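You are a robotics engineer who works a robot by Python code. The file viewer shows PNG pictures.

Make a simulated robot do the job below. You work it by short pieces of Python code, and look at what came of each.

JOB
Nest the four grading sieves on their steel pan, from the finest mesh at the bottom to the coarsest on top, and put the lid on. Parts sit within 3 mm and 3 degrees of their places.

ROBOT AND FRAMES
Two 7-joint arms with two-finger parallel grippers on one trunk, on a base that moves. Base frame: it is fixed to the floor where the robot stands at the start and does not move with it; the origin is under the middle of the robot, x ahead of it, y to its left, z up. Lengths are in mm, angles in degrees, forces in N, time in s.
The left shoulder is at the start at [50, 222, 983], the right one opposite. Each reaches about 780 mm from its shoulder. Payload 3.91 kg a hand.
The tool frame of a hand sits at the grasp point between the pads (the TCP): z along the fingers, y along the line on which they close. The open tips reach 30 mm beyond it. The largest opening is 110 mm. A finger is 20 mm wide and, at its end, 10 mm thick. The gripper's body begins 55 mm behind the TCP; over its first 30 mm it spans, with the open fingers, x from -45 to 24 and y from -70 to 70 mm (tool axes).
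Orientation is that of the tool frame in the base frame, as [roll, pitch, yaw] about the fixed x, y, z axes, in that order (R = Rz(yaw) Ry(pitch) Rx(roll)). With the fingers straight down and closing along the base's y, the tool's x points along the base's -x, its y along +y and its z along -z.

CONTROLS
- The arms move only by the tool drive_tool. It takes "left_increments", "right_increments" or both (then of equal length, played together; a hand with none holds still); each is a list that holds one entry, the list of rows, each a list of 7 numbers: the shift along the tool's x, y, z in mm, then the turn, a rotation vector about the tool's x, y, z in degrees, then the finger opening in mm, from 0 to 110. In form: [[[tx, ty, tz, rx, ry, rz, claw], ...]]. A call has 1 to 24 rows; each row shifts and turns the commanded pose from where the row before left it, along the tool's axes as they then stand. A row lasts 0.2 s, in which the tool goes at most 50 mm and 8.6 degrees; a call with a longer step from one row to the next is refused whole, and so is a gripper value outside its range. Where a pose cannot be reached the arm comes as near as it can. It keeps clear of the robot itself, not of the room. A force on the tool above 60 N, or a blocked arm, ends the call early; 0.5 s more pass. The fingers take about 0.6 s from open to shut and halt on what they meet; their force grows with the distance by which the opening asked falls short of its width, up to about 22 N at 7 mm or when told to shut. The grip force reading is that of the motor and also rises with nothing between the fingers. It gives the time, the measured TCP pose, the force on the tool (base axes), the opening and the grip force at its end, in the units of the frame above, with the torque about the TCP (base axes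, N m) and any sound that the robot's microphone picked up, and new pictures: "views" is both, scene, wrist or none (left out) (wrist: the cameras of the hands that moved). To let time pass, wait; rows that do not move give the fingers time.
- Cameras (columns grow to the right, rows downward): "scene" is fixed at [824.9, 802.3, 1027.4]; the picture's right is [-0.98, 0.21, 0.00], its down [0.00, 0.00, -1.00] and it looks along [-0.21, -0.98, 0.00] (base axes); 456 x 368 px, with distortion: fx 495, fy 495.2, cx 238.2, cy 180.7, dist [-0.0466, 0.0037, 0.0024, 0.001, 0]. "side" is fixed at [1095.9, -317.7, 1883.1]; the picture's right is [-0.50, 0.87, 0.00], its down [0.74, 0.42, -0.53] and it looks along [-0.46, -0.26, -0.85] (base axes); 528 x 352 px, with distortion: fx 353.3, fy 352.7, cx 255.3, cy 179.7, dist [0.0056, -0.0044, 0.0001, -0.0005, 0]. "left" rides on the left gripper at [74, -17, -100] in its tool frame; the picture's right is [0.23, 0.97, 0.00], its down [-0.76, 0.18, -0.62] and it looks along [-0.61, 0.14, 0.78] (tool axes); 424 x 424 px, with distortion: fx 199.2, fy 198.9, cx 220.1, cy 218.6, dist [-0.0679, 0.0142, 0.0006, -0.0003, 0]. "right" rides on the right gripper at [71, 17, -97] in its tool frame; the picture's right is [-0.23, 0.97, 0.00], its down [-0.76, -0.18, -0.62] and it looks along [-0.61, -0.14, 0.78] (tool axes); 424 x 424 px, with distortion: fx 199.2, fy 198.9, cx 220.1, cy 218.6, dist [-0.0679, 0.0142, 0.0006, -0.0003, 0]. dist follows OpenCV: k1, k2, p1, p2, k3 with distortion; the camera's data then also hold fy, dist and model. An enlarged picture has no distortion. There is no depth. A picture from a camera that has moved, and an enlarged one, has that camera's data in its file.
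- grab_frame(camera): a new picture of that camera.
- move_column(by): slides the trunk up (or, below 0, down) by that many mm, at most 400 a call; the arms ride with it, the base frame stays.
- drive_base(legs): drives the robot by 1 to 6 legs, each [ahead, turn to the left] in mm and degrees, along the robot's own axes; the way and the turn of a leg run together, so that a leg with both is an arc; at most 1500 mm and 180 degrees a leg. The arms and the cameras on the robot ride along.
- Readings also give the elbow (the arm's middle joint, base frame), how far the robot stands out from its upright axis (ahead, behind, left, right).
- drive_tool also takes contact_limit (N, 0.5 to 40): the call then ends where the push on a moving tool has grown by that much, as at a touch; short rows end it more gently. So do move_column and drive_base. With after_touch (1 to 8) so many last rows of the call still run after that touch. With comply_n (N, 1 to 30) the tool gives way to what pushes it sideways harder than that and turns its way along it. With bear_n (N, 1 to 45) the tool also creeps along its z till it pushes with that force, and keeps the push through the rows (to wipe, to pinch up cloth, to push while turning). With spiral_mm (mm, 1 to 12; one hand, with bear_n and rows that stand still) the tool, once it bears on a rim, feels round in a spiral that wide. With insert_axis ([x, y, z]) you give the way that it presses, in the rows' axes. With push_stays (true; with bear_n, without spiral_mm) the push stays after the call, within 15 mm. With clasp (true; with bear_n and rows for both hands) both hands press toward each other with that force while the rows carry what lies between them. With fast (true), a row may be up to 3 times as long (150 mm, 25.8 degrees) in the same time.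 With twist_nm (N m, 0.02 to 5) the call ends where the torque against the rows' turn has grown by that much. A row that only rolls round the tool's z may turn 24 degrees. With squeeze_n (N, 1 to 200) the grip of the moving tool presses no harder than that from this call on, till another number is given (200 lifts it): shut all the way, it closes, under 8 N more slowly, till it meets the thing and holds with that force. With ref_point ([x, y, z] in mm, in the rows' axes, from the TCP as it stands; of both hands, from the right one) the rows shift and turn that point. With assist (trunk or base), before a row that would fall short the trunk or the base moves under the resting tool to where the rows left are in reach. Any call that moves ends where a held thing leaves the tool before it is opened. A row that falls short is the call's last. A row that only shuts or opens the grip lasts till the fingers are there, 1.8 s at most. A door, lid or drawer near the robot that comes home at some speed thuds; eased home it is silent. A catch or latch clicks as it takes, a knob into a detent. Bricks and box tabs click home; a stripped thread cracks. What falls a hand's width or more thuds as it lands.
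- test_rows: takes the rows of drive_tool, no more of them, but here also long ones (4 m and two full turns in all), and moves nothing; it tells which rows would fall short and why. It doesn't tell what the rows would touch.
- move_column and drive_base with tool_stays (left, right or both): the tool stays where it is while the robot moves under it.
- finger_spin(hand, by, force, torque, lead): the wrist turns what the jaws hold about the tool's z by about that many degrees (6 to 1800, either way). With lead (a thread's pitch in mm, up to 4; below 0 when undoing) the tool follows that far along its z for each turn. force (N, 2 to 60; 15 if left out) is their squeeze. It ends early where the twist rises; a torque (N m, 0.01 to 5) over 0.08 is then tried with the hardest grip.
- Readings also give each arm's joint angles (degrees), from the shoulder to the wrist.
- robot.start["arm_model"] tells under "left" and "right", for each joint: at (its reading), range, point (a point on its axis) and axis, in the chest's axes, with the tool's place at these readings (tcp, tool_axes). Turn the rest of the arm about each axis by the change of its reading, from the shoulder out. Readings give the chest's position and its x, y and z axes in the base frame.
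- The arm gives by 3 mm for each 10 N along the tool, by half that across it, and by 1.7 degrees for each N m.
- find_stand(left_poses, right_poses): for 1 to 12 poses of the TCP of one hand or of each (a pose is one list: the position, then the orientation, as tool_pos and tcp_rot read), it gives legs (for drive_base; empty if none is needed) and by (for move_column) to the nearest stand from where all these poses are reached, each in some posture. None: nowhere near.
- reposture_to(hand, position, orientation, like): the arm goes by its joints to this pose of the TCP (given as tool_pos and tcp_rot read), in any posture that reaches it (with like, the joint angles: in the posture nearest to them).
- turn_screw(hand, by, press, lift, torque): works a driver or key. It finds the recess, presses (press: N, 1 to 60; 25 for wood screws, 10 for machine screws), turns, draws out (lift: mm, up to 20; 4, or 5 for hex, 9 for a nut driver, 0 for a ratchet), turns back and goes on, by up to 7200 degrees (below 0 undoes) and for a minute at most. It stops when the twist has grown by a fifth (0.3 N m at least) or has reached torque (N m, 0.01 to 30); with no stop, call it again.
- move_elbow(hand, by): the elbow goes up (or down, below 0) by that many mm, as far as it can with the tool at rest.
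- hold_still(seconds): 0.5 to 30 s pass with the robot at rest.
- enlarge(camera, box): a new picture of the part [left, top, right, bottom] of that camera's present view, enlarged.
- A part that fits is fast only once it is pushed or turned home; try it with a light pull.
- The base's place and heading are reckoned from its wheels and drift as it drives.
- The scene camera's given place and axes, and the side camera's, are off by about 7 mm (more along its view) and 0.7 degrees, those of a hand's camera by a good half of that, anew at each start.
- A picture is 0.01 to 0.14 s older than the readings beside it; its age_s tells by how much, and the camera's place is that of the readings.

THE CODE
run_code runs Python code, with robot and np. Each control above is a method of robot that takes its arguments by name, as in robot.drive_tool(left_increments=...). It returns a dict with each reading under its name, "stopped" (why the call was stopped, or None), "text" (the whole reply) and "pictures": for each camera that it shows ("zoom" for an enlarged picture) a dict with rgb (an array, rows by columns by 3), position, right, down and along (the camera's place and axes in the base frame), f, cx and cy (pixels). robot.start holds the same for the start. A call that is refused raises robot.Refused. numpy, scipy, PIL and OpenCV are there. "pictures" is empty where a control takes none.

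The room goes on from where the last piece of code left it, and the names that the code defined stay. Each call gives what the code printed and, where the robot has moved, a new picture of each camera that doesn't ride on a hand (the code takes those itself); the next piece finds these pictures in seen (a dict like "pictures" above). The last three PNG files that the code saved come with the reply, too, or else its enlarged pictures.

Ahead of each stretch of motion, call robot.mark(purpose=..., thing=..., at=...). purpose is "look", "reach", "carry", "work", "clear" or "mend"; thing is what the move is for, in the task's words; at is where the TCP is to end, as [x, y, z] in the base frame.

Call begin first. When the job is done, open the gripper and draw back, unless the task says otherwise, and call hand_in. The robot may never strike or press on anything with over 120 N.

Request:
begin()

```text
The code runs in /workdir/runs/start0.
time: 0.0
left_tool_pos: [396.8, -75.7, 1095.7]
left_tcp_rot: [180.0, 0.1, -179.8]
left_wrist_force: [0.7, -0.3, 0.0]
left_ft_torque: [-0.03, -0.01, 0.03]
left_grip_width: 110.0
left_gripper_force: 0.1
left_joint angles: [125.5, -9.0, -78.5, 49.9, 115.6, -115.2, 68.4]
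left_elbow: [287.3, 155.3, 1157.5]
right_tool_pos: [55.5, -479.1, 1001.1]
right_tcp_rot: [-180.0, 0.1, -180.0]
right_wrist_force: [0.0, 0.4, 0.2]
right_ft_torque: [-0.05, -0.01, -0.02]
right_grip_width: 109.9
right_gripper_force: 0.1
right_joint angles: [130.4, 8.0, 56.6, 119.5, 43.3, 89.0, 40.6]
right_elbow: [265.0, -280.7, 1182.1]
trunk travel left (down, up): [-225.0, 257.0]
robot x, y, heading: [-1.5, -0.9, -0.0]
stands out: [441.0, 293.0, 293.0, 548.0]
chest position: [-0.4, -0.5, 981.4]
chest axes: [[1.0, 0.0, 0.0], [0.0, 1.0, 0.0], [0.0, 0.0, 1.0]]
at 0 s; pictures: scene, side
```

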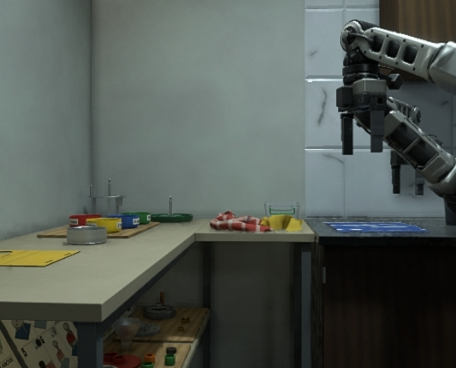

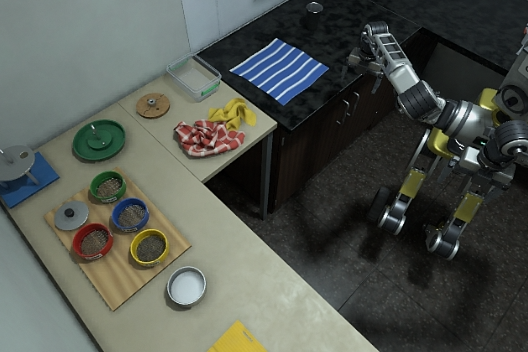

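```python
from PIL import Image
import cv2
print(robot.start.keys())
for k,v in robot.start.items():
    if k not in('pictures','text'): print(k,v)
for k,p in robot.start['pictures'].items():
    print(k,{a:b for a,b in p.items() if a!='rgb'})
z=robot.enlarge(camera='side',box=[40,160,220,320])
p=z['pictures']['zoom']; print({a:b for a,b in p.items() if a!='rgb'},p['rgb'].shape)
Image.fromarray(p['rgb']).save('z1.png')
z2=robot.enlarge(camera='scene',box=[40,170,200,270])
p2=z2['pictures']['zoom']; print({a:b for a,b in p2.items() if a!='rgb'},p2['rgb'].shape)
Image.fromarray(p2['rgb']).save('z2.png')
```

```text
dict_keys(['stopped', 'text', 'time', 'left_tool_pos', 'left_tcp_rot', 'left_wrist_force', 'left_ft_torque', 'left_grip_width', 'left_gripper_force', 'left_joint angles', 'left_elbow', 'right_tool_pos', 'right_tcp_rot', 'right_wrist_force', 'right_ft_torque', 'right_grip_width', 'right_gripper_force', 'right_joint angles', 'right_elbow', 'trunk travel left (down, up)', 'robot x, y, heading', 'stands out', 'chest position', 'chest axes', 'pictures', 'arm_model'])
stopped None
time 0.0
left_tool_pos [396.8, -75.7, 1095.7]
left_tcp_rot [180.0, 0.1, -179.8]
left_wrist_force [0.7, -0.3, 0.0]
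left_ft_torque [-0.03, -0.01, 0.03]
left_grip_width 110.0
left_gripper_force 0.1
left_joint angles [125.5, -9.0, -78.5, 49.9, 115.6, -115.2, 68.4]
left_elbow [287.3, 155.3, 1157.5]
right_tool_pos [55.5, -479.1, 1001.1]
right_tcp_rot [-180.0, 0.1, -180.0]
right_wrist_force [0.0, 0.4, 0.2]
right_ft_torque [-0.05, -0.01, -0.02]
right_grip_width 109.9
right_gripper_force 0.1
right_joint angles [130.4, 8.0, 56.6, 119.5, 43.3, 89.0, 40.6]
right_elbow [265.0, -280.7, 1182.1]
trunk travel left (down, up) [-225.0, 257.0]
robot x, y, heading [-1.5, -0.9, -0.0]
stands out [441.0, 293.0, 293.0, 548.0]
chest position [-0.4, -0.5, 981.4]
chest axes [[1.0, 0.0, 0.0], [0.0, 1.0, 0.0], [0.0, 0.0, 1.0]]
arm_model {'left': {'at': [125.48, -8.97, -78.53, 49.93, 115.61, -115.17, 68.4], 'range': [[-66.0, 170.0], [-23.0, 147.0], [-147.0, 147.0], [2.0, 144.0], [-164.0, 164.0], [-115.0, 115.0], [-172.0, 172.0]], 'point': [[50.0, 157.8, 0.0], [50.0, 222.2, 0.0], [121.8, 208.3, 51.2], [284.6, 156.5, 172.1], [330.8, 89.0, 219.1], [396.3, -75.7, 302.4], [396.3, -75.7, 247.4]], 'axis': [[0.0, -1.0, 0.0], [-0.5804, 0.0, 0.8143], [-0.8044, 0.1559, -0.5733], [0.5435, -0.1965, -0.8161], [-0.3343, 0.8411, -0.4252], [-0.9293, -0.3694, -0.0002], [-0.0002, -0.0002, 1.0]], 'slides': [False, False, False, False, False, False, False], 'tcp': [396.3, -75.7, 112.4], 'tool_axes': [[-1.0, -0.0013, -0.0002], [-0.0013, 1.0, 0.0002], [0.0002, 0.0002, -1.0]]}, 'right': {'at': [130.44, 8.03, 56.59, 119.53, 43.26, 88.98, 40.57], 'range': [[-66.0, 170.0], [-23.0, 147.0], [-147.0, 147.0], [2.0, 144.0], [-164.0, 164.0], [-115.0, 115.0], [-172.0, 172.0]], 'point': [[50.0, -157.8, 0.0], [50.0, -222.2, 0.0], [117.3, -234.7, 57.3], [265.4, -280.3, 198.0], [204.1, -350.9, 211.0], [55.4, -478.2, 207.5], [55.4, -478.2, 152.5]], 'axis':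 [[0.0, -1.0, 0.0], [0.6487, 0.0, -0.7611], [0.7536, -0.1397, 0.6423], [0.483, -0.5452, -0.6852], [-0.7594, -0.6504, -0.0177], [0.6505, -0.7595, 0.0], [-0.0001, -0.0001, -1.0]], 'slides': [False, False, False, False, False, False, False], 'tcp': [55.4, -478.3, 17.5], 'tool_axes': [[-1.0, -0.0001, 0.0001], [-0.0001, 1.0, -0.0001], [-0.0001, -0.0001, -1.0]]}}
scene {'position': array([ 824.9,  802.3, 1027.4]), 'right': array([-0.9769,  0.2138,  0.    ]), 'down': array([ 0.,  0., -1.]), 'along': array([-0.2138, -0.9769,  0.    ]), 'f': 495.0, 'cx': 238.2, 'cy': 180.7, 'fy': 495.2, 'dist': array([-0.0466,  0.0037,  0.0024,  0.001 ,  0.    ]), 'model': 'radial', 'age_s': 0.034}
right {'position': array([ -15.1, -463.8, 1098.7]), 'right': array([ 0.2259,  0.9742, -0.0013]), 'down': array([ 0.7624, -0.1759,  0.6228]), 'along': array([ 0.6064, -0.1416, -0.7824]), 'f': 199.2, 'cx': 220.1, 'cy': 218.6, 'fy': 198.9, 'dist': array([-0.0679,  0.0142,  0.0006, -0.0003,  0.    ]), 'model': 'radial', 'age_s': 0.021}
left {'position': array([ 322.7,  -95.3, 1195.4]), 'right': array([-2.289e-01,  9.734e-01, -1.000e-04]), 'down': array([0.7615, 0.1791, 0.623 ]), 'along': array([ 0.6064,  0.1425, -0.7822]), 'f': 199.2, 'cx': 220.1, 'cy': 218.6, 'fy': 198.9, 'dist': array([-0.0679,  0.0142,  0.0006, -0.0003,  0.    ]), 'model': 'radial', 'age_s': 0.032}
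side {'position': array([1095.9, -317.7, 1883.1]), 'right': array([-0.4996,  0.8662,  0.    ]), 'down': array([ 0.7353,  0.4241, -0.5286]), 'along': array([-0.4579, -0.2641, -0.8489]), 'f': 353.3, 'cx': 255.3, 'cy': 179.7, 'fy': 352.7, 'dist': array([ 0.0056, -0.0044,  0.0001, -0.0005,  0.    ]), 'model': 'radial', 'age_s': 0.029}
{'position': array([1095.9, -317.7, 1883.1]), 'right': array([-0.4996,  0.8662,  0.    ]), 'down': array([ 0.7353,  0.4241, -0.5286]), 'along': array([-0.4579, -0.2641, -0.8489]), 'f': 781.3, 'cx': 540.4, 'cy': 43.5, 'age_s': 0.029} (354, 528, 3)
{'position': array([ 824.9,  802.3, 1027.4]), 'right': array([-0.9769,  0.2138,  0.    ]), 'down': array([ 0.,  0., -1.]), 'along': array([-0.2138, -0.9769,  0.    ]), 'f': 1394.3, 'cx': 563.5, 'cy': 75.0, 'age_s': 0.034} (373, 456, 3)
at 0 s; pictures: z1.png, z2.png
```

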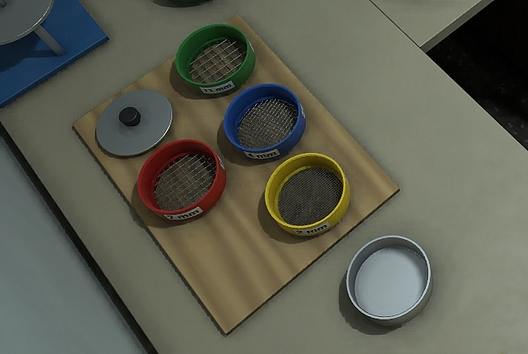

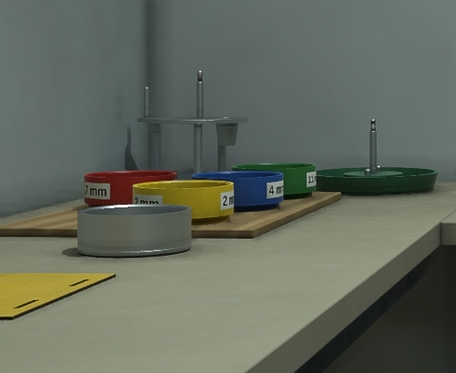

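```python
Z={}
def zoom(name,cam,box,up=2):
    p=robot.enlarge(camera=cam,box=box)['pictures']['zoom']
    Z[name]=p
    im=Image.fromarray(p['rgb']); im=im.resize((im.width*up,im.height*up),Image.LANCZOS); im.save(name+'.png')
    print(name,p['rgb'].shape,p['f'],p['cx'],p['cy'])
    return p
zoom('sc1','scene',[60,195,136,255])
zoom('sc2','scene',[100,195,176,255])
zoom('sd1','side',[140,245,230,315])
```

```text
sc1 (373, 456, 3) 2929.1 1062.3 -76.8
sc2 (373, 456, 3) 2945.5 826.2 -77.7
sd1 (354, 528, 3) 1786.3 618.9 -330.5
at 0 s; pictures: sc1.png, sc2.png, sd1.png
```

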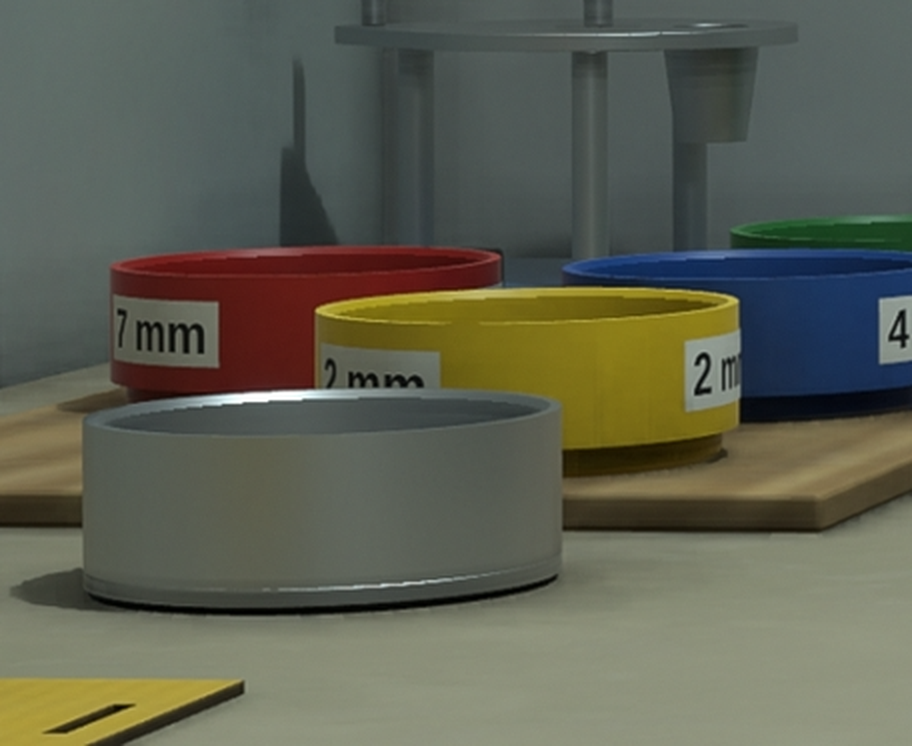

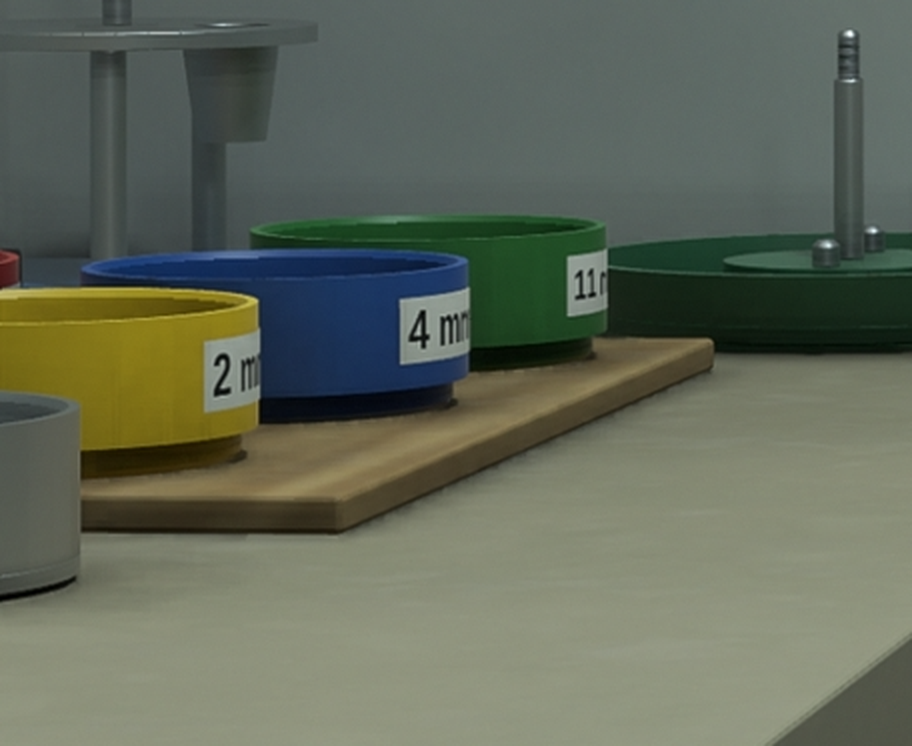

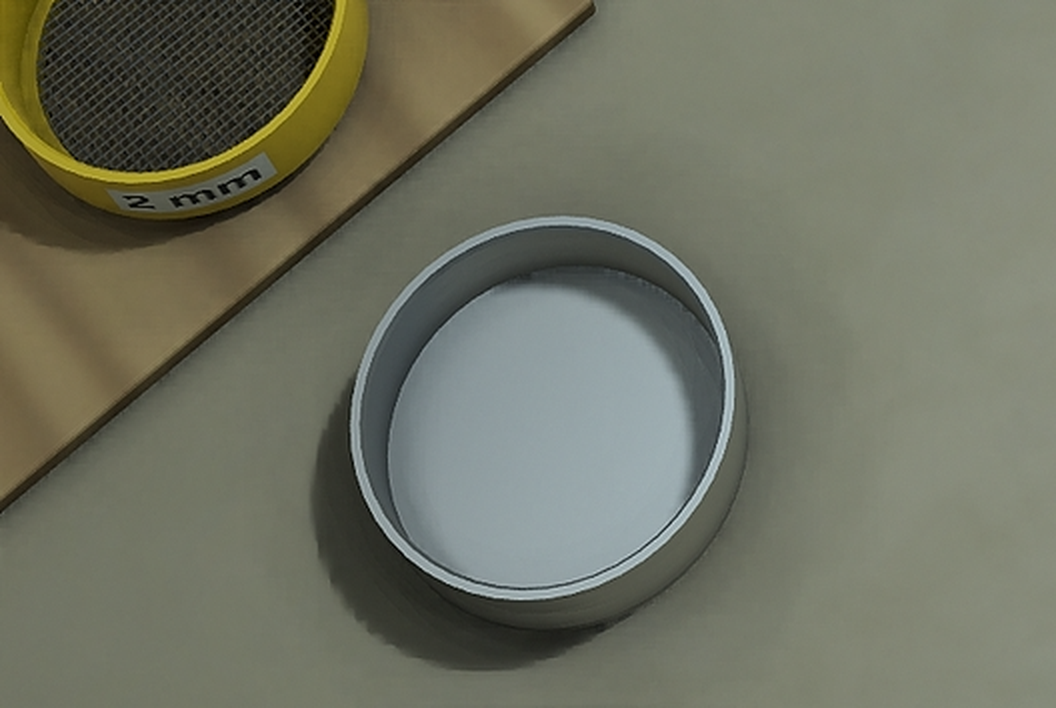

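```python
zoom('sd2','side',[45,195,135,265])
zoom('sd3','side',[80,165,170,235])
zoom('sd4','side',[100,200,190,270])
```

```text
sd2 (354, 528, 3) 1786.3 1097.9 -77.3
sd3 (354, 528, 3) 1786.3 921.7 74.1
sd4 (354, 528, 3) 1784.1 820.3 -102.6
at 0 s; pictures: sd2.png, sd3.png, sd4.png
```

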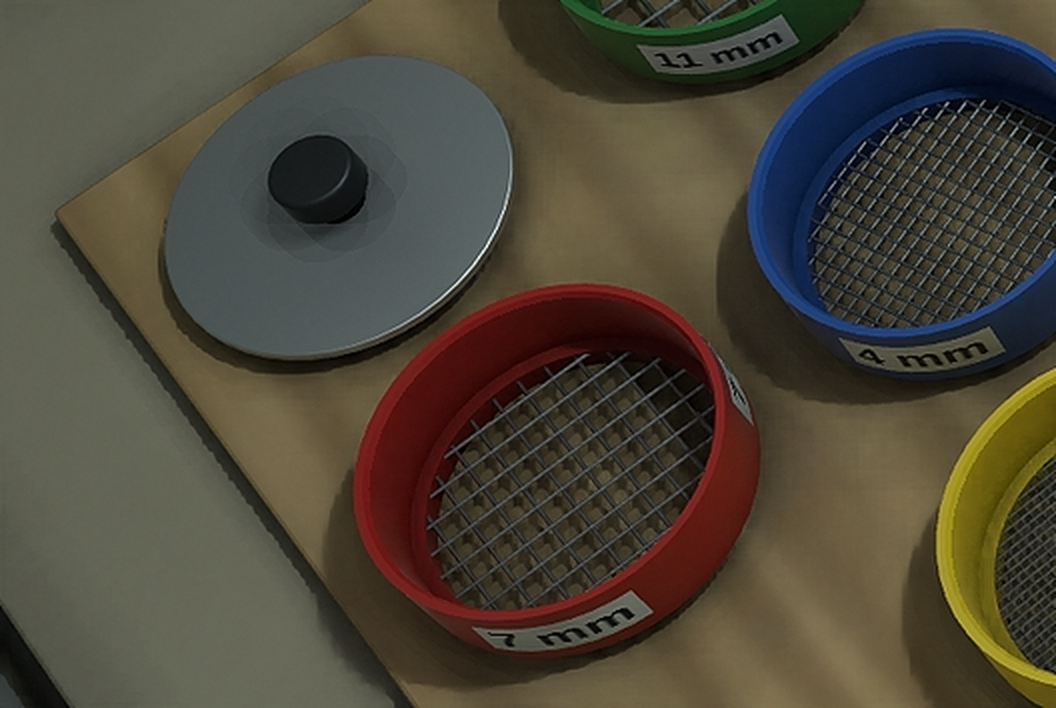

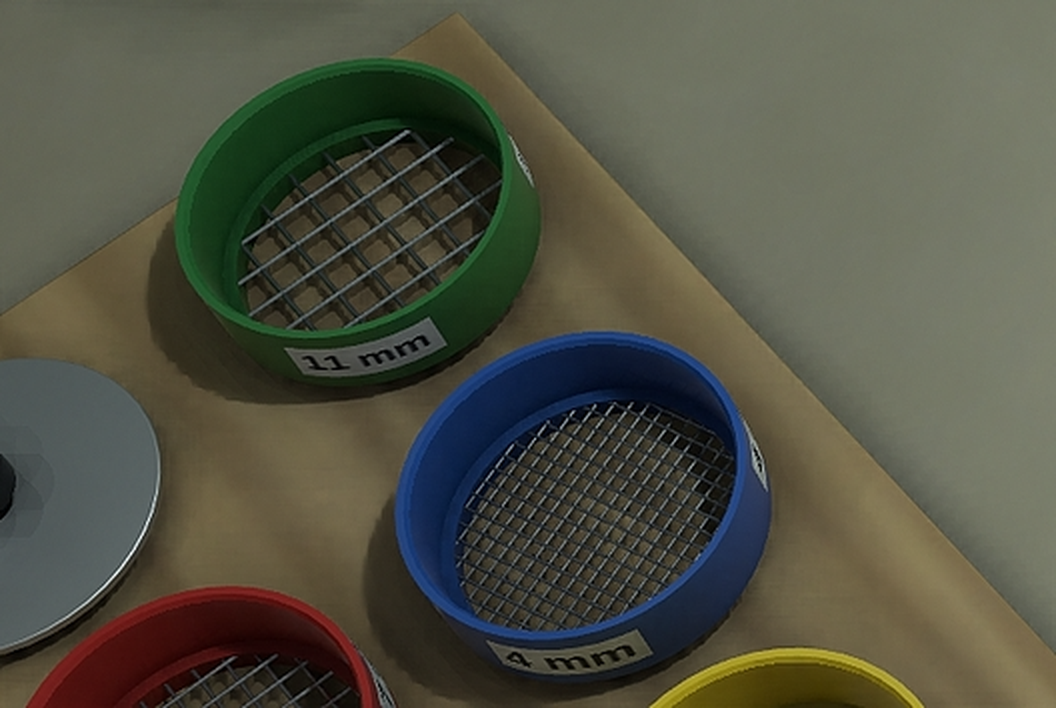

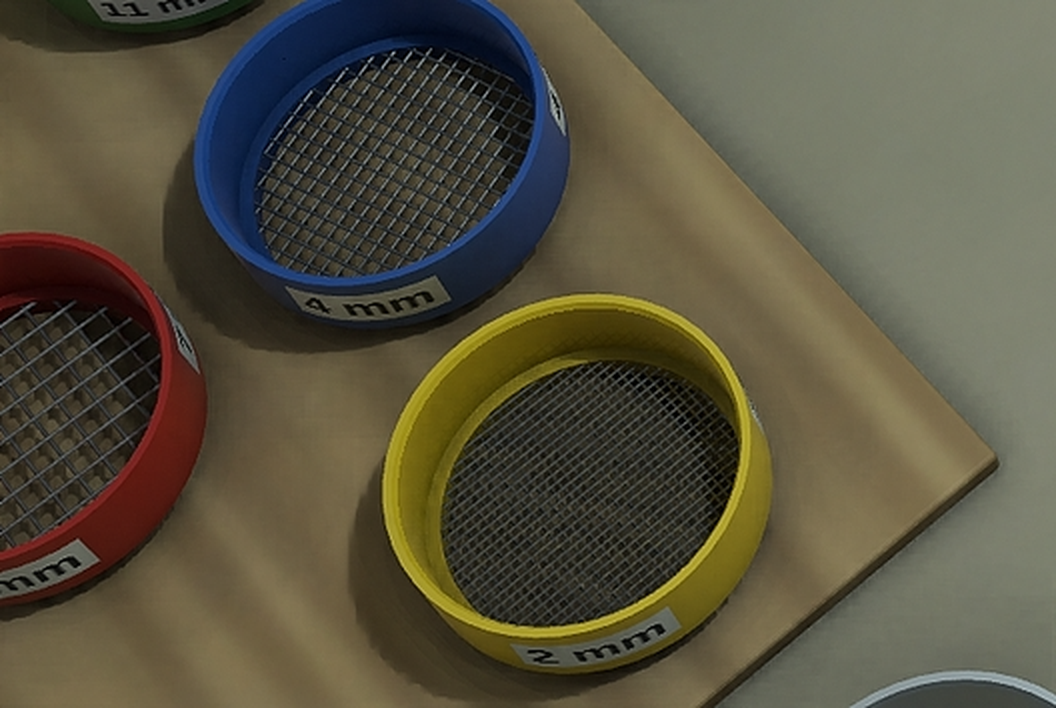

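```python
from scipy.optimize import least_squares
def ray(p,u,v):
    fy=p.get('fy',p['f'])
    if 'dist' in p and p['dist'] is not None:
        K=np.array([[p['f'],0,p['cx']],[0,fy,p['cy']],[0,0,1]])
        x,y=cv2.undistortPoints(np.array([[[u,v]]],float),K,np.array(p['dist']))[0,0]
    else: x,y=(u-p['cx'])/p['f'],(v-p['cy'])/fy
    d=np.array(p['along'])+x*np.array(p['right'])+y*np.array(p['down'])
    return np.array(p['position'],float),d/np.linalg.norm(d)
def proj(p,X):
    X=np.atleast_2d(X)-np.array(p['position'])
    z=X@p['along']; x=X@p['right']/z; y=X@p['down']/z
    fy=p.get('fy',p['f'])
    if 'dist' in p and p['dist'] is not None:
        k1,k2,p1,p2,k3=p['dist']; r2=x*x+y*y; c=1+k1*r2+k2*r2*r2+k3*r2**3
        x,y=x*c+2*p1*x*y+p2*(r2+2*x*x), y*c+p1*(r2+2*y*y)+2*p2*x*y
    return np.stack([p['f']*x+p['cx'],fy*y+p['cy']],1)
def onz(p,u,v,z):
    o,d=ray(p,u,v); return o+d*(z-o[2])/d[2]
def tri(*obs):
    A=np.zeros((3,3));b=np.zeros(3)
    for p,u,v in obs:
        o,d=ray(p,u,v); M=np.eye(3)-np.outer(d,d); A+=M;b+=M@o
    X=np.linalg.solve(A,b)
    return X,[np.linalg.norm(np.cross(X-ray(p,u,v)[0],ray(p,u,v)[1])) for p,u,v in obs]
h=lambda n,u,v:(Z[n],(u-0.5)/2,(v-0.5)/2)
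print('pan',tri(h('sc1',322,412),h('sd1',543,408)))
print('yel',tri(h('sc1',527,305),h('sd4',568,467)))
print('blue',tri(h('sc2',274,265),h('sd3',574,487)))
print('green',tri(h('sc2',428,227),h('sd3',345,200)))
print('red',tri(h('sc1',306,262),h('sd2',543,453)))
print('board corner',tri(h('sc2',340,502),h('sd4',997,460)))
print('board corner2',tri(h('sc2',712,340),h('sd3',458,14)))
for nm,n,w,X in [('pan','sc1',479,tri(h('sc1',322,412),h('sd1',543,408))[0]),('yel','sc1',425,tri(h('sc1',527,305),h('sd4',568,467))[0]),('blue','sc2',389,tri(h('sc2',274,265),h('sd3',574,487))[0])]:
    p=Z[n]; d=(X-p['position'])@p['along']; print(nm,d,w/2/p['f']*d)
```

```text
pan (array([ 950.47647139, -618.97716935,  894.6445436 ]), [np.float64(7.229411593961301), np.float64(7.229411593961156)])
yel (array([ 913.31826217, -777.06319916,  906.3813547 ]), [np.float64(8.188986985218214), np.float64(8.188986985218149)])
blue (array([ 858.08974331, -896.57147007,  907.28684866]), [np.float64(8.875640997633155), np.float64(8.875640997632912)])
green (array([  815.22949697, -1026.74114329,   908.62807506]), [np.float64(9.819770179043754), np.float64(9.81977017904377)])
red (array([ 982.08155344, -935.20120165,  907.98434261]), [np.float64(8.131015216888242), np.float64(8.131015216888292)])
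board corner (array([ 838.79604261, -686.28594807,  863.26673289]), [np.float64(8.47004133535747), np.float64(8.470041335357639)])
board corner2 (array([  727.59890446, -1074.09767147,   868.24556444]), [np.float64(10.428502402134843), np.float64(10.428502402135086)])
pan 1361.5974171550804 111.33200689926659
yel 1523.9760848113754 110.56123656495758
blue 1652.5315719933837 109.1215042446828
at 0 s; pictures: none, as the robot has not moved
```

```python
S=robot.start['pictures']['side']; C=robot.start['pictures']['scene']
Image.fromarray(S['rgb']).resize((528*3,352*3),Image.LANCZOS).save('side3.png')
Image.fromarray(C['rgb']).resize((456*3,368*3),Image.LANCZOS).save('scene3.png')
for nm,uv in dict(inner=(203,181),front2=(379,351),retcorner=(277,123),counter_c=(291,131),counter2=(420,28),back=(100,351),back2=(0,200)).items():
    print(nm,onz(S,*uv,855).round())
```

```text
inner [ 635. -790.  855.]
front2 [839. -90. 855.]
retcorner [ 279. -693.  855.]
counter_c [ 288. -629.  855.]
counter2 [-569. -388.  855.]
back [1205. -726.  855.]
back2 [ 1031. -1328.   855.]
at 0 s; pictures: side3.png, scene3.png
```

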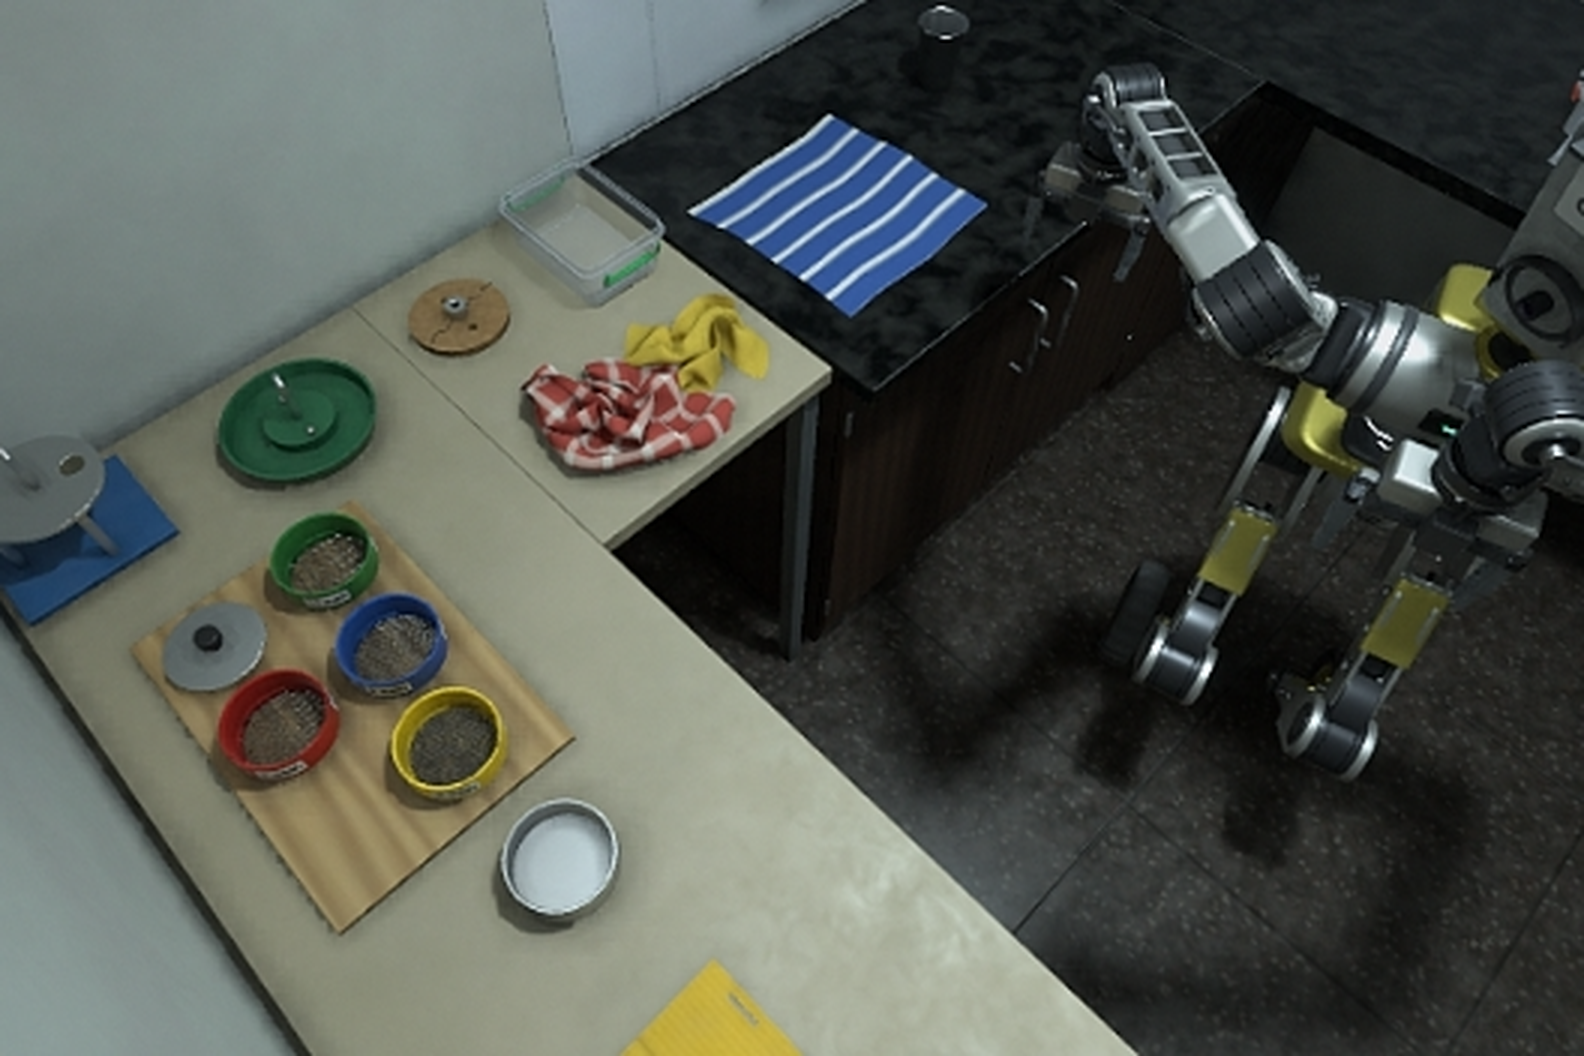

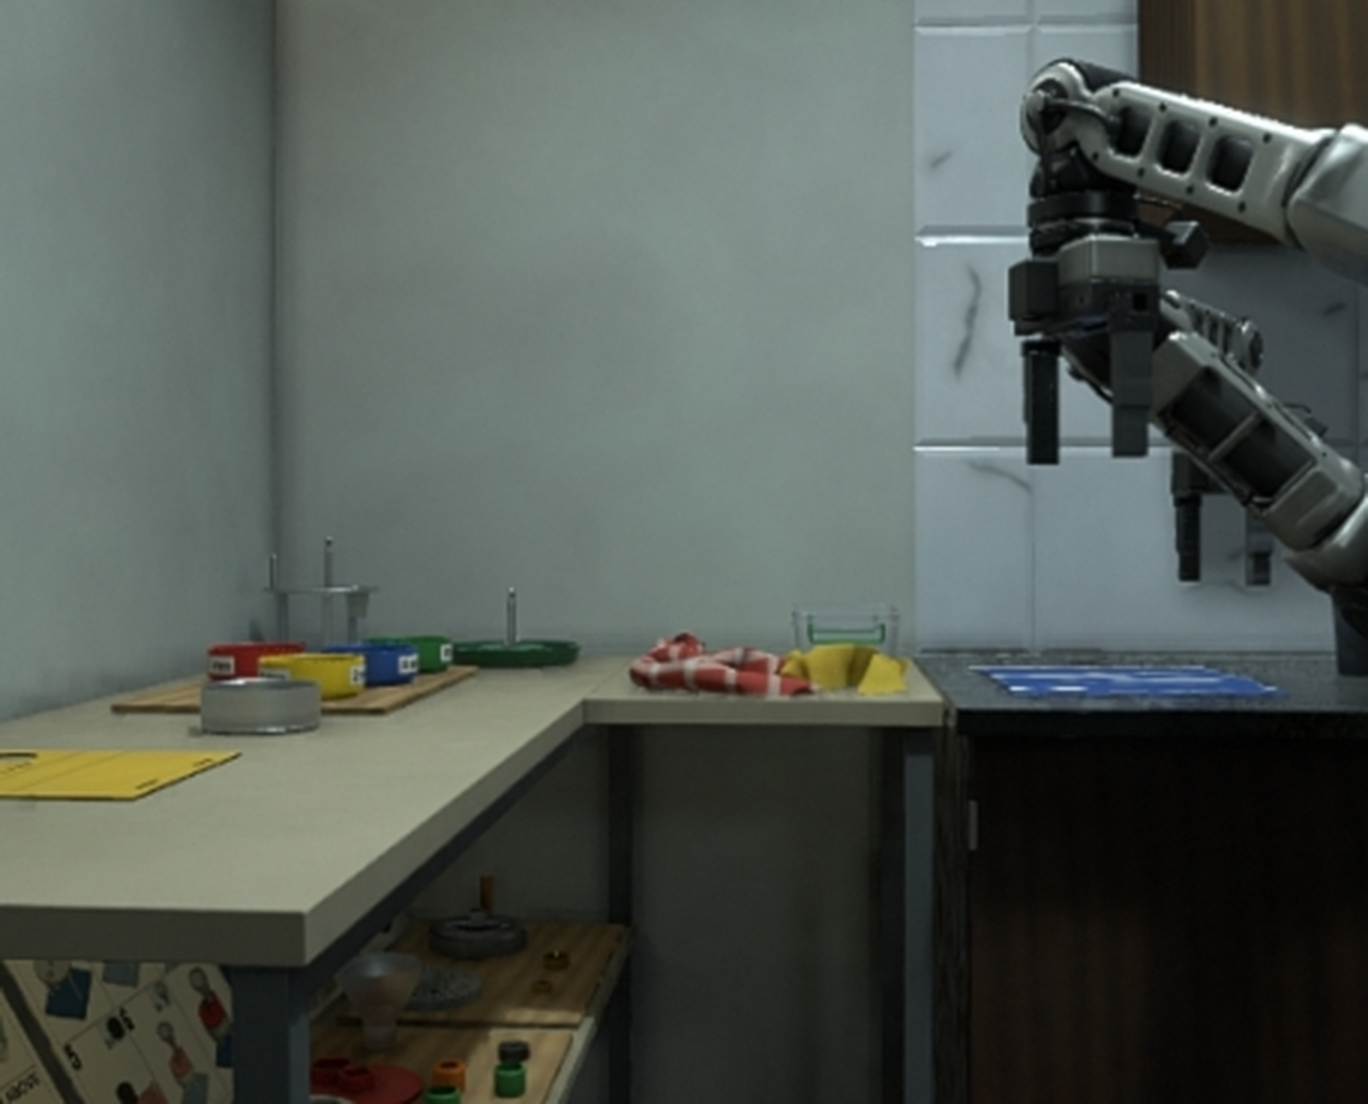

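```python
from scipy.spatial.transform import Rotation as Rot
th=np.radians(-16.25); ea=np.array([np.cos(th),np.sin(th),0]); eb=np.array([-np.sin(th),np.cos(th),0])
room=lambda X:np.array([X@ea,X@eb,X[2]]); base=lambda a,b,z:a*ea+b*eb+np.array([0,0,z])
P0=dict(pan=np.array([950,-619,895.]),yel=np.array([913,-777,907.]),blu=np.array([858,-897,907.]),grn=np.array([815,-1027,908.]),red=np.array([982,-935,908.]))
k=onz(*h('sd2',316,165),895); P0['lid']=k; print(k)
for n,X in P0.items(): print(n,room(X).round())
def down(yaw): # yaw = direction the hand camera faces (deg)
    return Rot.from_euler('xyz',[180,0,yaw+180],degrees=True).as_matrix()
def pose(X,R): return [float(v) for v in X]+[float(v) for v in Rot.from_matrix(R).as_euler('xyz',degrees=True)]
for yaw in (-16,-60,-106):
  R=down(yaw); side=R[:,1]
  for sgn in (1,-1):
    ps=[pose(P0[n]+sgn*53*side+[0,0,10],R) for n in('yel','blu','red','grn')]+[pose(P0['pan']+sgn*53*side+[0,0,dz],R) for dz in(40,170)]+[pose(P0['lid']+[0,0,15],R)]
    for hand in('left','right'):
        try:
            r=robot.find_stand(**{hand+'_poses':ps}); print(yaw,sgn,hand,r['text'])
        except Exception as e: print(yaw,sgn,hand,e)
```

```text
[  953.35072806 -1069.82955903   895.        ]
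pan [1085. -328.  895.]
yel [1094. -490.  907.]
blu [1075. -621.  907.]
grn [1070. -758.  908.]
red [1204. -623.  908.]
lid [1215. -760.  895.]
-16 1 left legs: None
by: None
-16 1 right legs: None
by: None
-16 -1 left legs: None
by: None
-16 -1 right legs: None
by: None
-60 1 left legs: None
by: None
-60 1 right legs: None
by: None
-60 -1 left legs: None
by: None
-60 -1 right legs: None
by: None
-106 1 left legs: None
by: None
-106 1 right legs: None
by: None
-106 -1 left legs: None
by: None
-106 -1 right legs: None
by: None
at 0 s; pictures: scene, side
```

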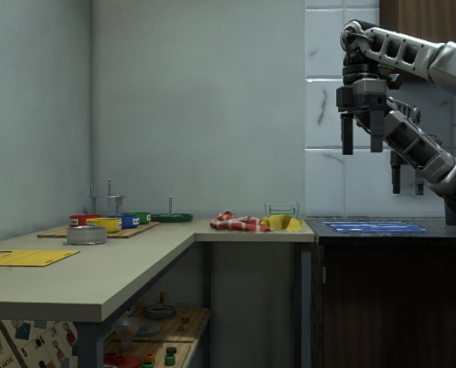

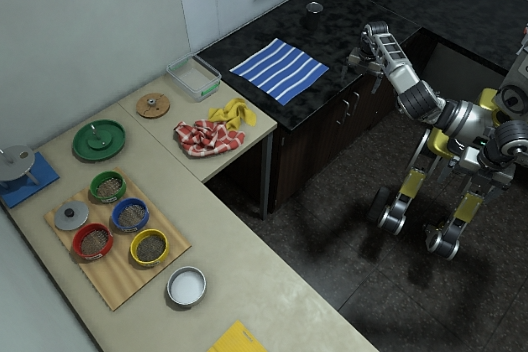

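```python
import time
def fs(hand,ps):
    r=robot.find_stand(**{hand+'_poses':ps})
    if r['legs'] is None: return None
    x,y,t=-1.5,-0.9,0
    for d,tn in r['legs']:
        tn=np.radians(tn)
        if abs(tn)<1e-6: x+=d*np.cos(t);y+=d*np.sin(t)
        else:
            Rr=d/tn; x+=Rr*(np.sin(t+tn)-np.sin(t)); y+=-Rr*(np.cos(t+tn)-np.cos(t)); t+=tn
    return r['legs'],r['by'],'room',room(np.array([x,y,0]))[:2].round(),round(np.degrees(t-th))
R=down(-16)
t0=time.time()
for n in P0:
  for hand in('left','right'):
    print(n,hand,fs(hand,[pose(P0[n]+[0,0,15],R)]))
print(time.time()-t0)
```

```text
pan left ([[0.0, -45.0], [530.3, 0.0], [0.0, -15.0]], 100.0, 'room', array([ 464., -256.]), -44)
pan right ([[0.0, -26.6], [503.1, 0.0], [0.0, 41.6]], 0.0, 'room', array([494., -92.]), 31)
yel left ([[0.0, -45.0], [530.3, 0.0], [0.0, -45.0]], 100.0, 'room', array([ 464., -256.]), -74)
yel right ([[0.0, -45.0], [530.3, 0.0], [0.0, 75.0]], 0.0, 'room', array([ 464., -256.]), 46)
blu left ([[0.0, -45.0], [530.3, 0.0], [0.0, -45.0]], 100.0, 'room', array([ 464., -256.]), -74)
blu right ([[0.0, -45.0], [530.3, 0.0], [0.0, 75.0]], 100.0, 'room', array([ 464., -256.]), 46)
grn left None
grn right None
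red left None
red right None
lid left None
lid right None
8.909821510314941
at 0 s; pictures: scene, side
```

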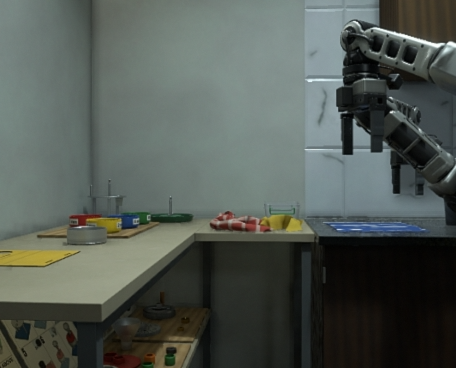

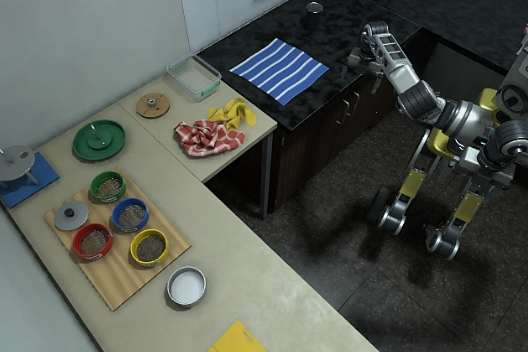

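```python
t3=lambda p,u,v:(p,(u-1)/3,(v-1)/3)
for nm,a,b in [('counter corner',(958,711),(874,391)),('return corner',(944,702),(831,369)),('inner',(584,700),(608,545)),('green pin',(512,588),(277,376)),]:
    X,e=tri(t3(C,*a),t3(S,*b)); print(nm,X.round(),room(X).round(),np.round(e))
X=onz(*t3(C,304,912),852); print('bench near corner',X.round(),room(X).round())
for nm,uv in dict(leg=(792,660),cupb=(820,640),cupb2=(1180,330)).items():
    X=onz(*t3(S,*uv),0); print(nm,X.round(),room(X).round())
for c in('left','right'):
    p=robot.grab_frame(camera=c)['pictures'][c]
    Image.fromarray(p['rgb']).resize((848,848),Image.LANCZOS).save(c+'.png')
zoom('rb','side',[350,60,528,280])
```

```text
counter corner [ 266. -632.  850.] [ 432. -533.  850.] [11. 11.]
return corner [ 259. -696.  851.] [ 443. -596.  851.] [13. 13.]
inner [ 629. -792.  855.] [ 825. -584.  855.] [8. 8.]
green pin [  676. -1195.   964.] [ 983. -958.  964.] [10. 10.]
bench near corner [866.  73. 852.] [811. 313. 852.]
leg [ 295. -723.    0.] [ 486. -611.    0.]
cupb [ 230. -696.    0.] [ 415. -604.    0.]
cupb2 [-925. -345.   -0.] [-792. -590.   -0.]
rb (354, 528, 3) 568.0 85.5 192.6
at 0 s; pictures: left.png, right.png, rb.png
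```

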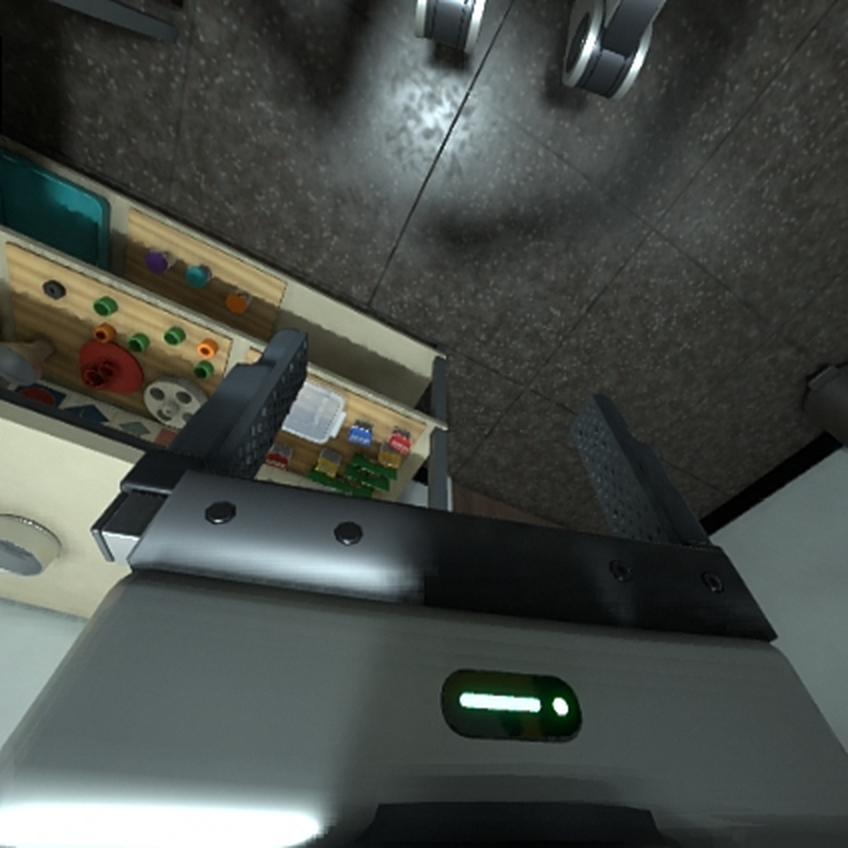

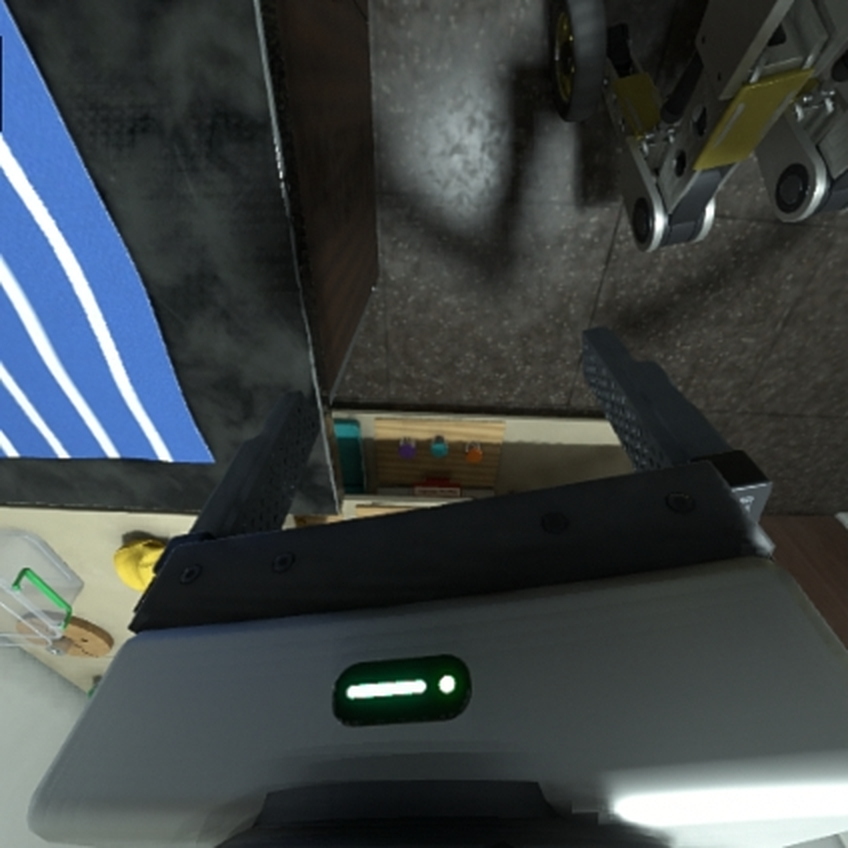

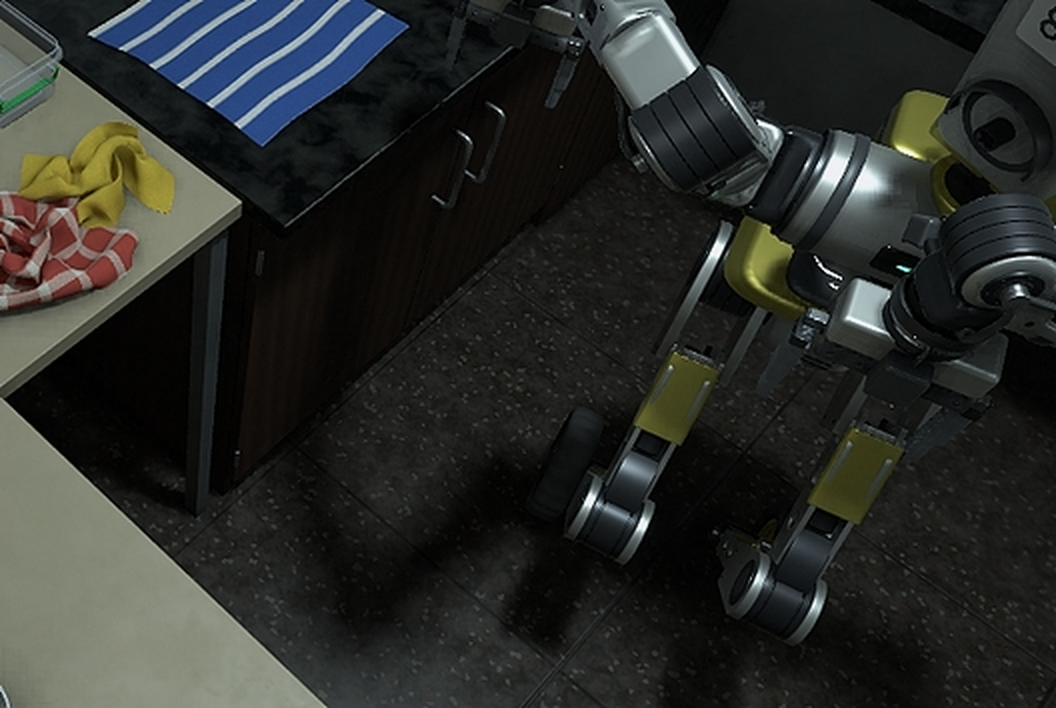

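```python
AM=robot.start['arm_model']
def fk(hand,q):
    m=AM[hand]; R=np.eye(3); t=np.zeros(3); pts=[]
    for i in range(7):
        a=np.array(m['axis'][i]); a/=np.linalg.norm(a); p=np.array(m['point'][i])
        pts.append(R@p+t)
        Ri=Rot.from_rotvec(a*np.radians(q[i]-m['at'][i])).as_matrix()
        t=R@(p-Ri@p)+t; R=R@Ri
    return R@np.array(m['tcp'])+t, R@np.array(m['tool_axes']).T, pts
def ik(hand,X,R,q0,ch,hd):
    Rc=Rot.from_euler('z',hd,degrees=True).as_matrix(); Xc=Rc.T@(X-ch); Rt=Rc.T@R
    rg=np.array(AM[hand]['range'])
    def f(q):
        x,r,_=fk(hand,q); return np.r_[x-Xc,Rot.from_matrix(Rt.T@r).as_rotvec()*300,(q-q0)*0.01]
    s=least_squares(f,np.clip(q0,rg[:,0]+1.1,rg[:,1]-1.1),bounds=(rg[:,0]+1,rg[:,1]-1))
    return s.x,np.linalg.norm(s.fun[:6]),Rc@fk(hand,s.x)[2][3]+ch
for hd_room,by in [(30,150),(35,150),(35,110)]:
    ch=base(512,-245,981+by); hd=hd_room-16.25
    print('---',hd_room,by)
    q=np.array(AM['right']['at']); Rg=down(70-16.25); out=-Rg[:,1]
    for n,dz in [('yel',120),('yel',10),('pan',45),('blu',10),('red',10),('red',100),('grn',10),('pan',190)]:
        q,e,el=ik('right',P0[n]-53*out+[0,0,dz],Rg,q,ch,hd); print(n,dz,q.round(),round(e,1),room(el).round())
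    for yaw,tilt in [(150,30),(-30,-30)]:
        Rl=down(yaw-16.25)@Rot.from_euler('y',tilt,degrees=True).as_matrix()
        print('z',room(Rl[:,2]).round(2))
        qq=q.copy()
        for n,dz in [('lid',15),('pan',190)]:
            qq,e,el=ik('right',P0[n]+[0,0,dz],Rl,qq,ch,hd); print(n,yaw,qq.round(),round(e,1),room(el).round())
```

```text
--- 30 150
yel 120 [110. -13.  94. 104.  71.  86.  50.] 0.0 [ 883. -233. 1230.]
yel 10 [ 99. -11. 104. 106.  84.  76.  47.] 0.0 [ 900. -232. 1175.]
pan 45 [128. -22. 139. 106.  59.  54.  81.] 0.0 [ 817. -211. 1291.]
blu 10 [129.  21. 120. 100.  49.  47.  46.] 0.0 [ 916. -412. 1294.]
red 10 [112.  29. 124.  61.  47.  65.  66.] 0.0 [ 951. -431. 1217.]
red 100 [122.  26. 116.  59.  43.  75.  68.] 0.0 [ 935. -427. 1259.]
grn 10 [129.  42. 111.  77.  44.  56.  41.] 0.0 [ 918. -514. 1256.]
pan 190 [145. -22. 136. 100.  41.  71.  93.] 0.0 [ 766. -241. 1354.]
z [ 0.43 -0.25 -0.87]
lid 150 [119.  56. 146.  44.  17.  32. -11.] 0.0 [ 919. -558. 1193.]
pan 150 [150. -22. 146. 105.  24.  37.  27.] 11.6 [ 750. -247. 1365.]
z [ 0.43 -0.25 -0.87]
lid -30 [106.  47. 127.  44.  59.  40. 153.] 0.0 [ 942. -519. 1172.]
pan -30 [148. -22. 139. 114.  55.  30. 171.] 62.1 [ 757. -245. 1361.]
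--- 35 150
yel 120 [112.  -7.  93. 107.  69.  84.  47.] 0.0 [ 897. -225. 1240.]
yel 10 [101.  -5. 104. 109.  83.  74.  43.] 0.0 [ 917. -225. 1185.]
pan 45 [123. -22. 130. 111.  66.  58.  74.] 0.0 [ 823. -180. 1276.]
blu 10 [125.  24. 112. 102.  59.  52.  37.] 0.0 [ 940. -385. 1277.]
red 10 [111.  32. 116.  64.  56.  67.  60.] 0.0 [ 968. -409. 1209.]
red 100 [120.  29. 107.  63.  51.  77.  62.] 0.0 [ 953. -405. 1251.]
grn 10 [125.  46. 103.  77.  54.  61.  34.] 0.0 [ 942. -494. 1238.]
pan 190 [143. -22. 127. 104.  44.  72.  87.] 0.0 [ 773. -216. 1348.]
z [ 0.43 -0.25 -0.87]
lid 150 [129.  62. 139.  47.  12.  31. -12.] 0.0 [ 923. -558. 1199.]
pan 150 [152. -21. 143. 111.  22.  34.  28.] 0.0 [ 746. -236. 1373.]
z [ 0.43 -0.25 -0.87]
lid -30 [109.  53. 122.  47.  64.  40. 148.] 0.0 [ 954. -508. 1174.]
pan -30 [146. -22. 132. 116.  55.  33. 171.] 50.0 [ 763. -221. 1356.]
--- 35 110
yel 120 [114.  -8.  88. 104.  65.  89.  48.] 0.0 [ 892. -227. 1214.]
yel 10 [104.  -6.  99. 109.  79.  78.  44.] 0.0 [ 911. -222. 1162.]
pan 45 [130. -22. 129. 110.  59.  61.  78.] 0.0 [ 808. -190. 1262.]
blu 10 [134.  22. 110. 102.  48.  52.  43.] 0.0 [ 917. -392. 1272.]
red 10 [119.  32. 115.  64.  47.  68.  63.] 0.0 [ 957. -416. 1201.]
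red 100 [127.  29. 108.  60.  43.  79.  66.] 0.0 [ 940. -416. 1237.]
grn 10 [136.  44.  99.  78.  44.  62.  39.] 0.0 [ 923. -498. 1233.]
pan 190 [146. -22. 125.  99.  41.  79.  89.] 0.0 [ 764. -222. 1317.]
z [ 0.43 -0.25 -0.87]
lid 150 [138.  60. 133.  48.   9.  34. -10.] 0.0 [ 916. -556. 1184.]
pan 150 [156. -21. 143. 108.  17.  40.  30.] 0.0 [ 732. -247. 1343.]
z [ 0.43 -0.25 -0.87]
lid -30 [116.  51. 116.  48.  60.  43. 149.] 0.0 [ 951. -505. 1159.]
pan -30 [147. -22. 126. 111.  52.  42. 171.] 61.2 [ 759. -225. 1321.]
at 0 s; pictures: none, as the robot has not moved
```

```python
def Rof(e): return Rot.from_euler('xyz',e,degrees=True).as_matrix()
def row(X0,R0,X1,R1,g):
    return [float(v) for v in R0.T@(X1-X0)]+[float(v) for v in Rot.from_matrix(R0.T@R1).as_rotvec(degrees=True)]+[float(g)]
def testpath(hand,wps,ch,hd):
    st=robot.start; X0=np.array(st[hand+'_tool_pos']); R0=Rof(st[hand+'_tcp_rot']); Rc=Rot.from_euler('z',hd,degrees=True).as_matrix()
    rows=[]
    for X,R in wps:
        X1=Rc.T@(X-ch)+np.array(st['chest position']); R1=Rc.T@R
        rows.append(row(X0,R0,X1,R1,40)); X0,R0=X1,R1
    return robot.test_rows(**{hand+'_increments':[rows]})
for hd_room,by in [(35,150),(45,150),(55,150)]:
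    ch=base(512,-245,981+by); hd=hd_room-16.25
    Rg=down(70-16.25); out=-Rg[:,1]
    g=lambda n,dz:(P0[n]-53*out+[0,0,dz],Rg)
    Rl=down(150-16.25)@Rot.from_euler('y',30,degrees=True).as_matrix()
    print('---',hd_room)
    try:
        r=testpath('right',[g('yel',100),g('yel',10),g('pan',90),g('pan',45),g('blu',10),g('pan',80),g('red',10),g('pan',120)],ch,hd); print(r['text'])
        r=testpath('right',[g('pan',120),g('grn',10),g('pan',170),(P0['lid']+[0,0,15],Rl),(P0['pan']+[0,0,200],Rl)],ch,hd); print(r['text'])
    except Exception as e: print(e)
```

```text
--- 35
every row is in reach
every row is in reach
--- 45
every row is in reach
every row is in reach
--- 55
every row is in reach
every row is in reach
at 0 s; pictures: scene, side
```

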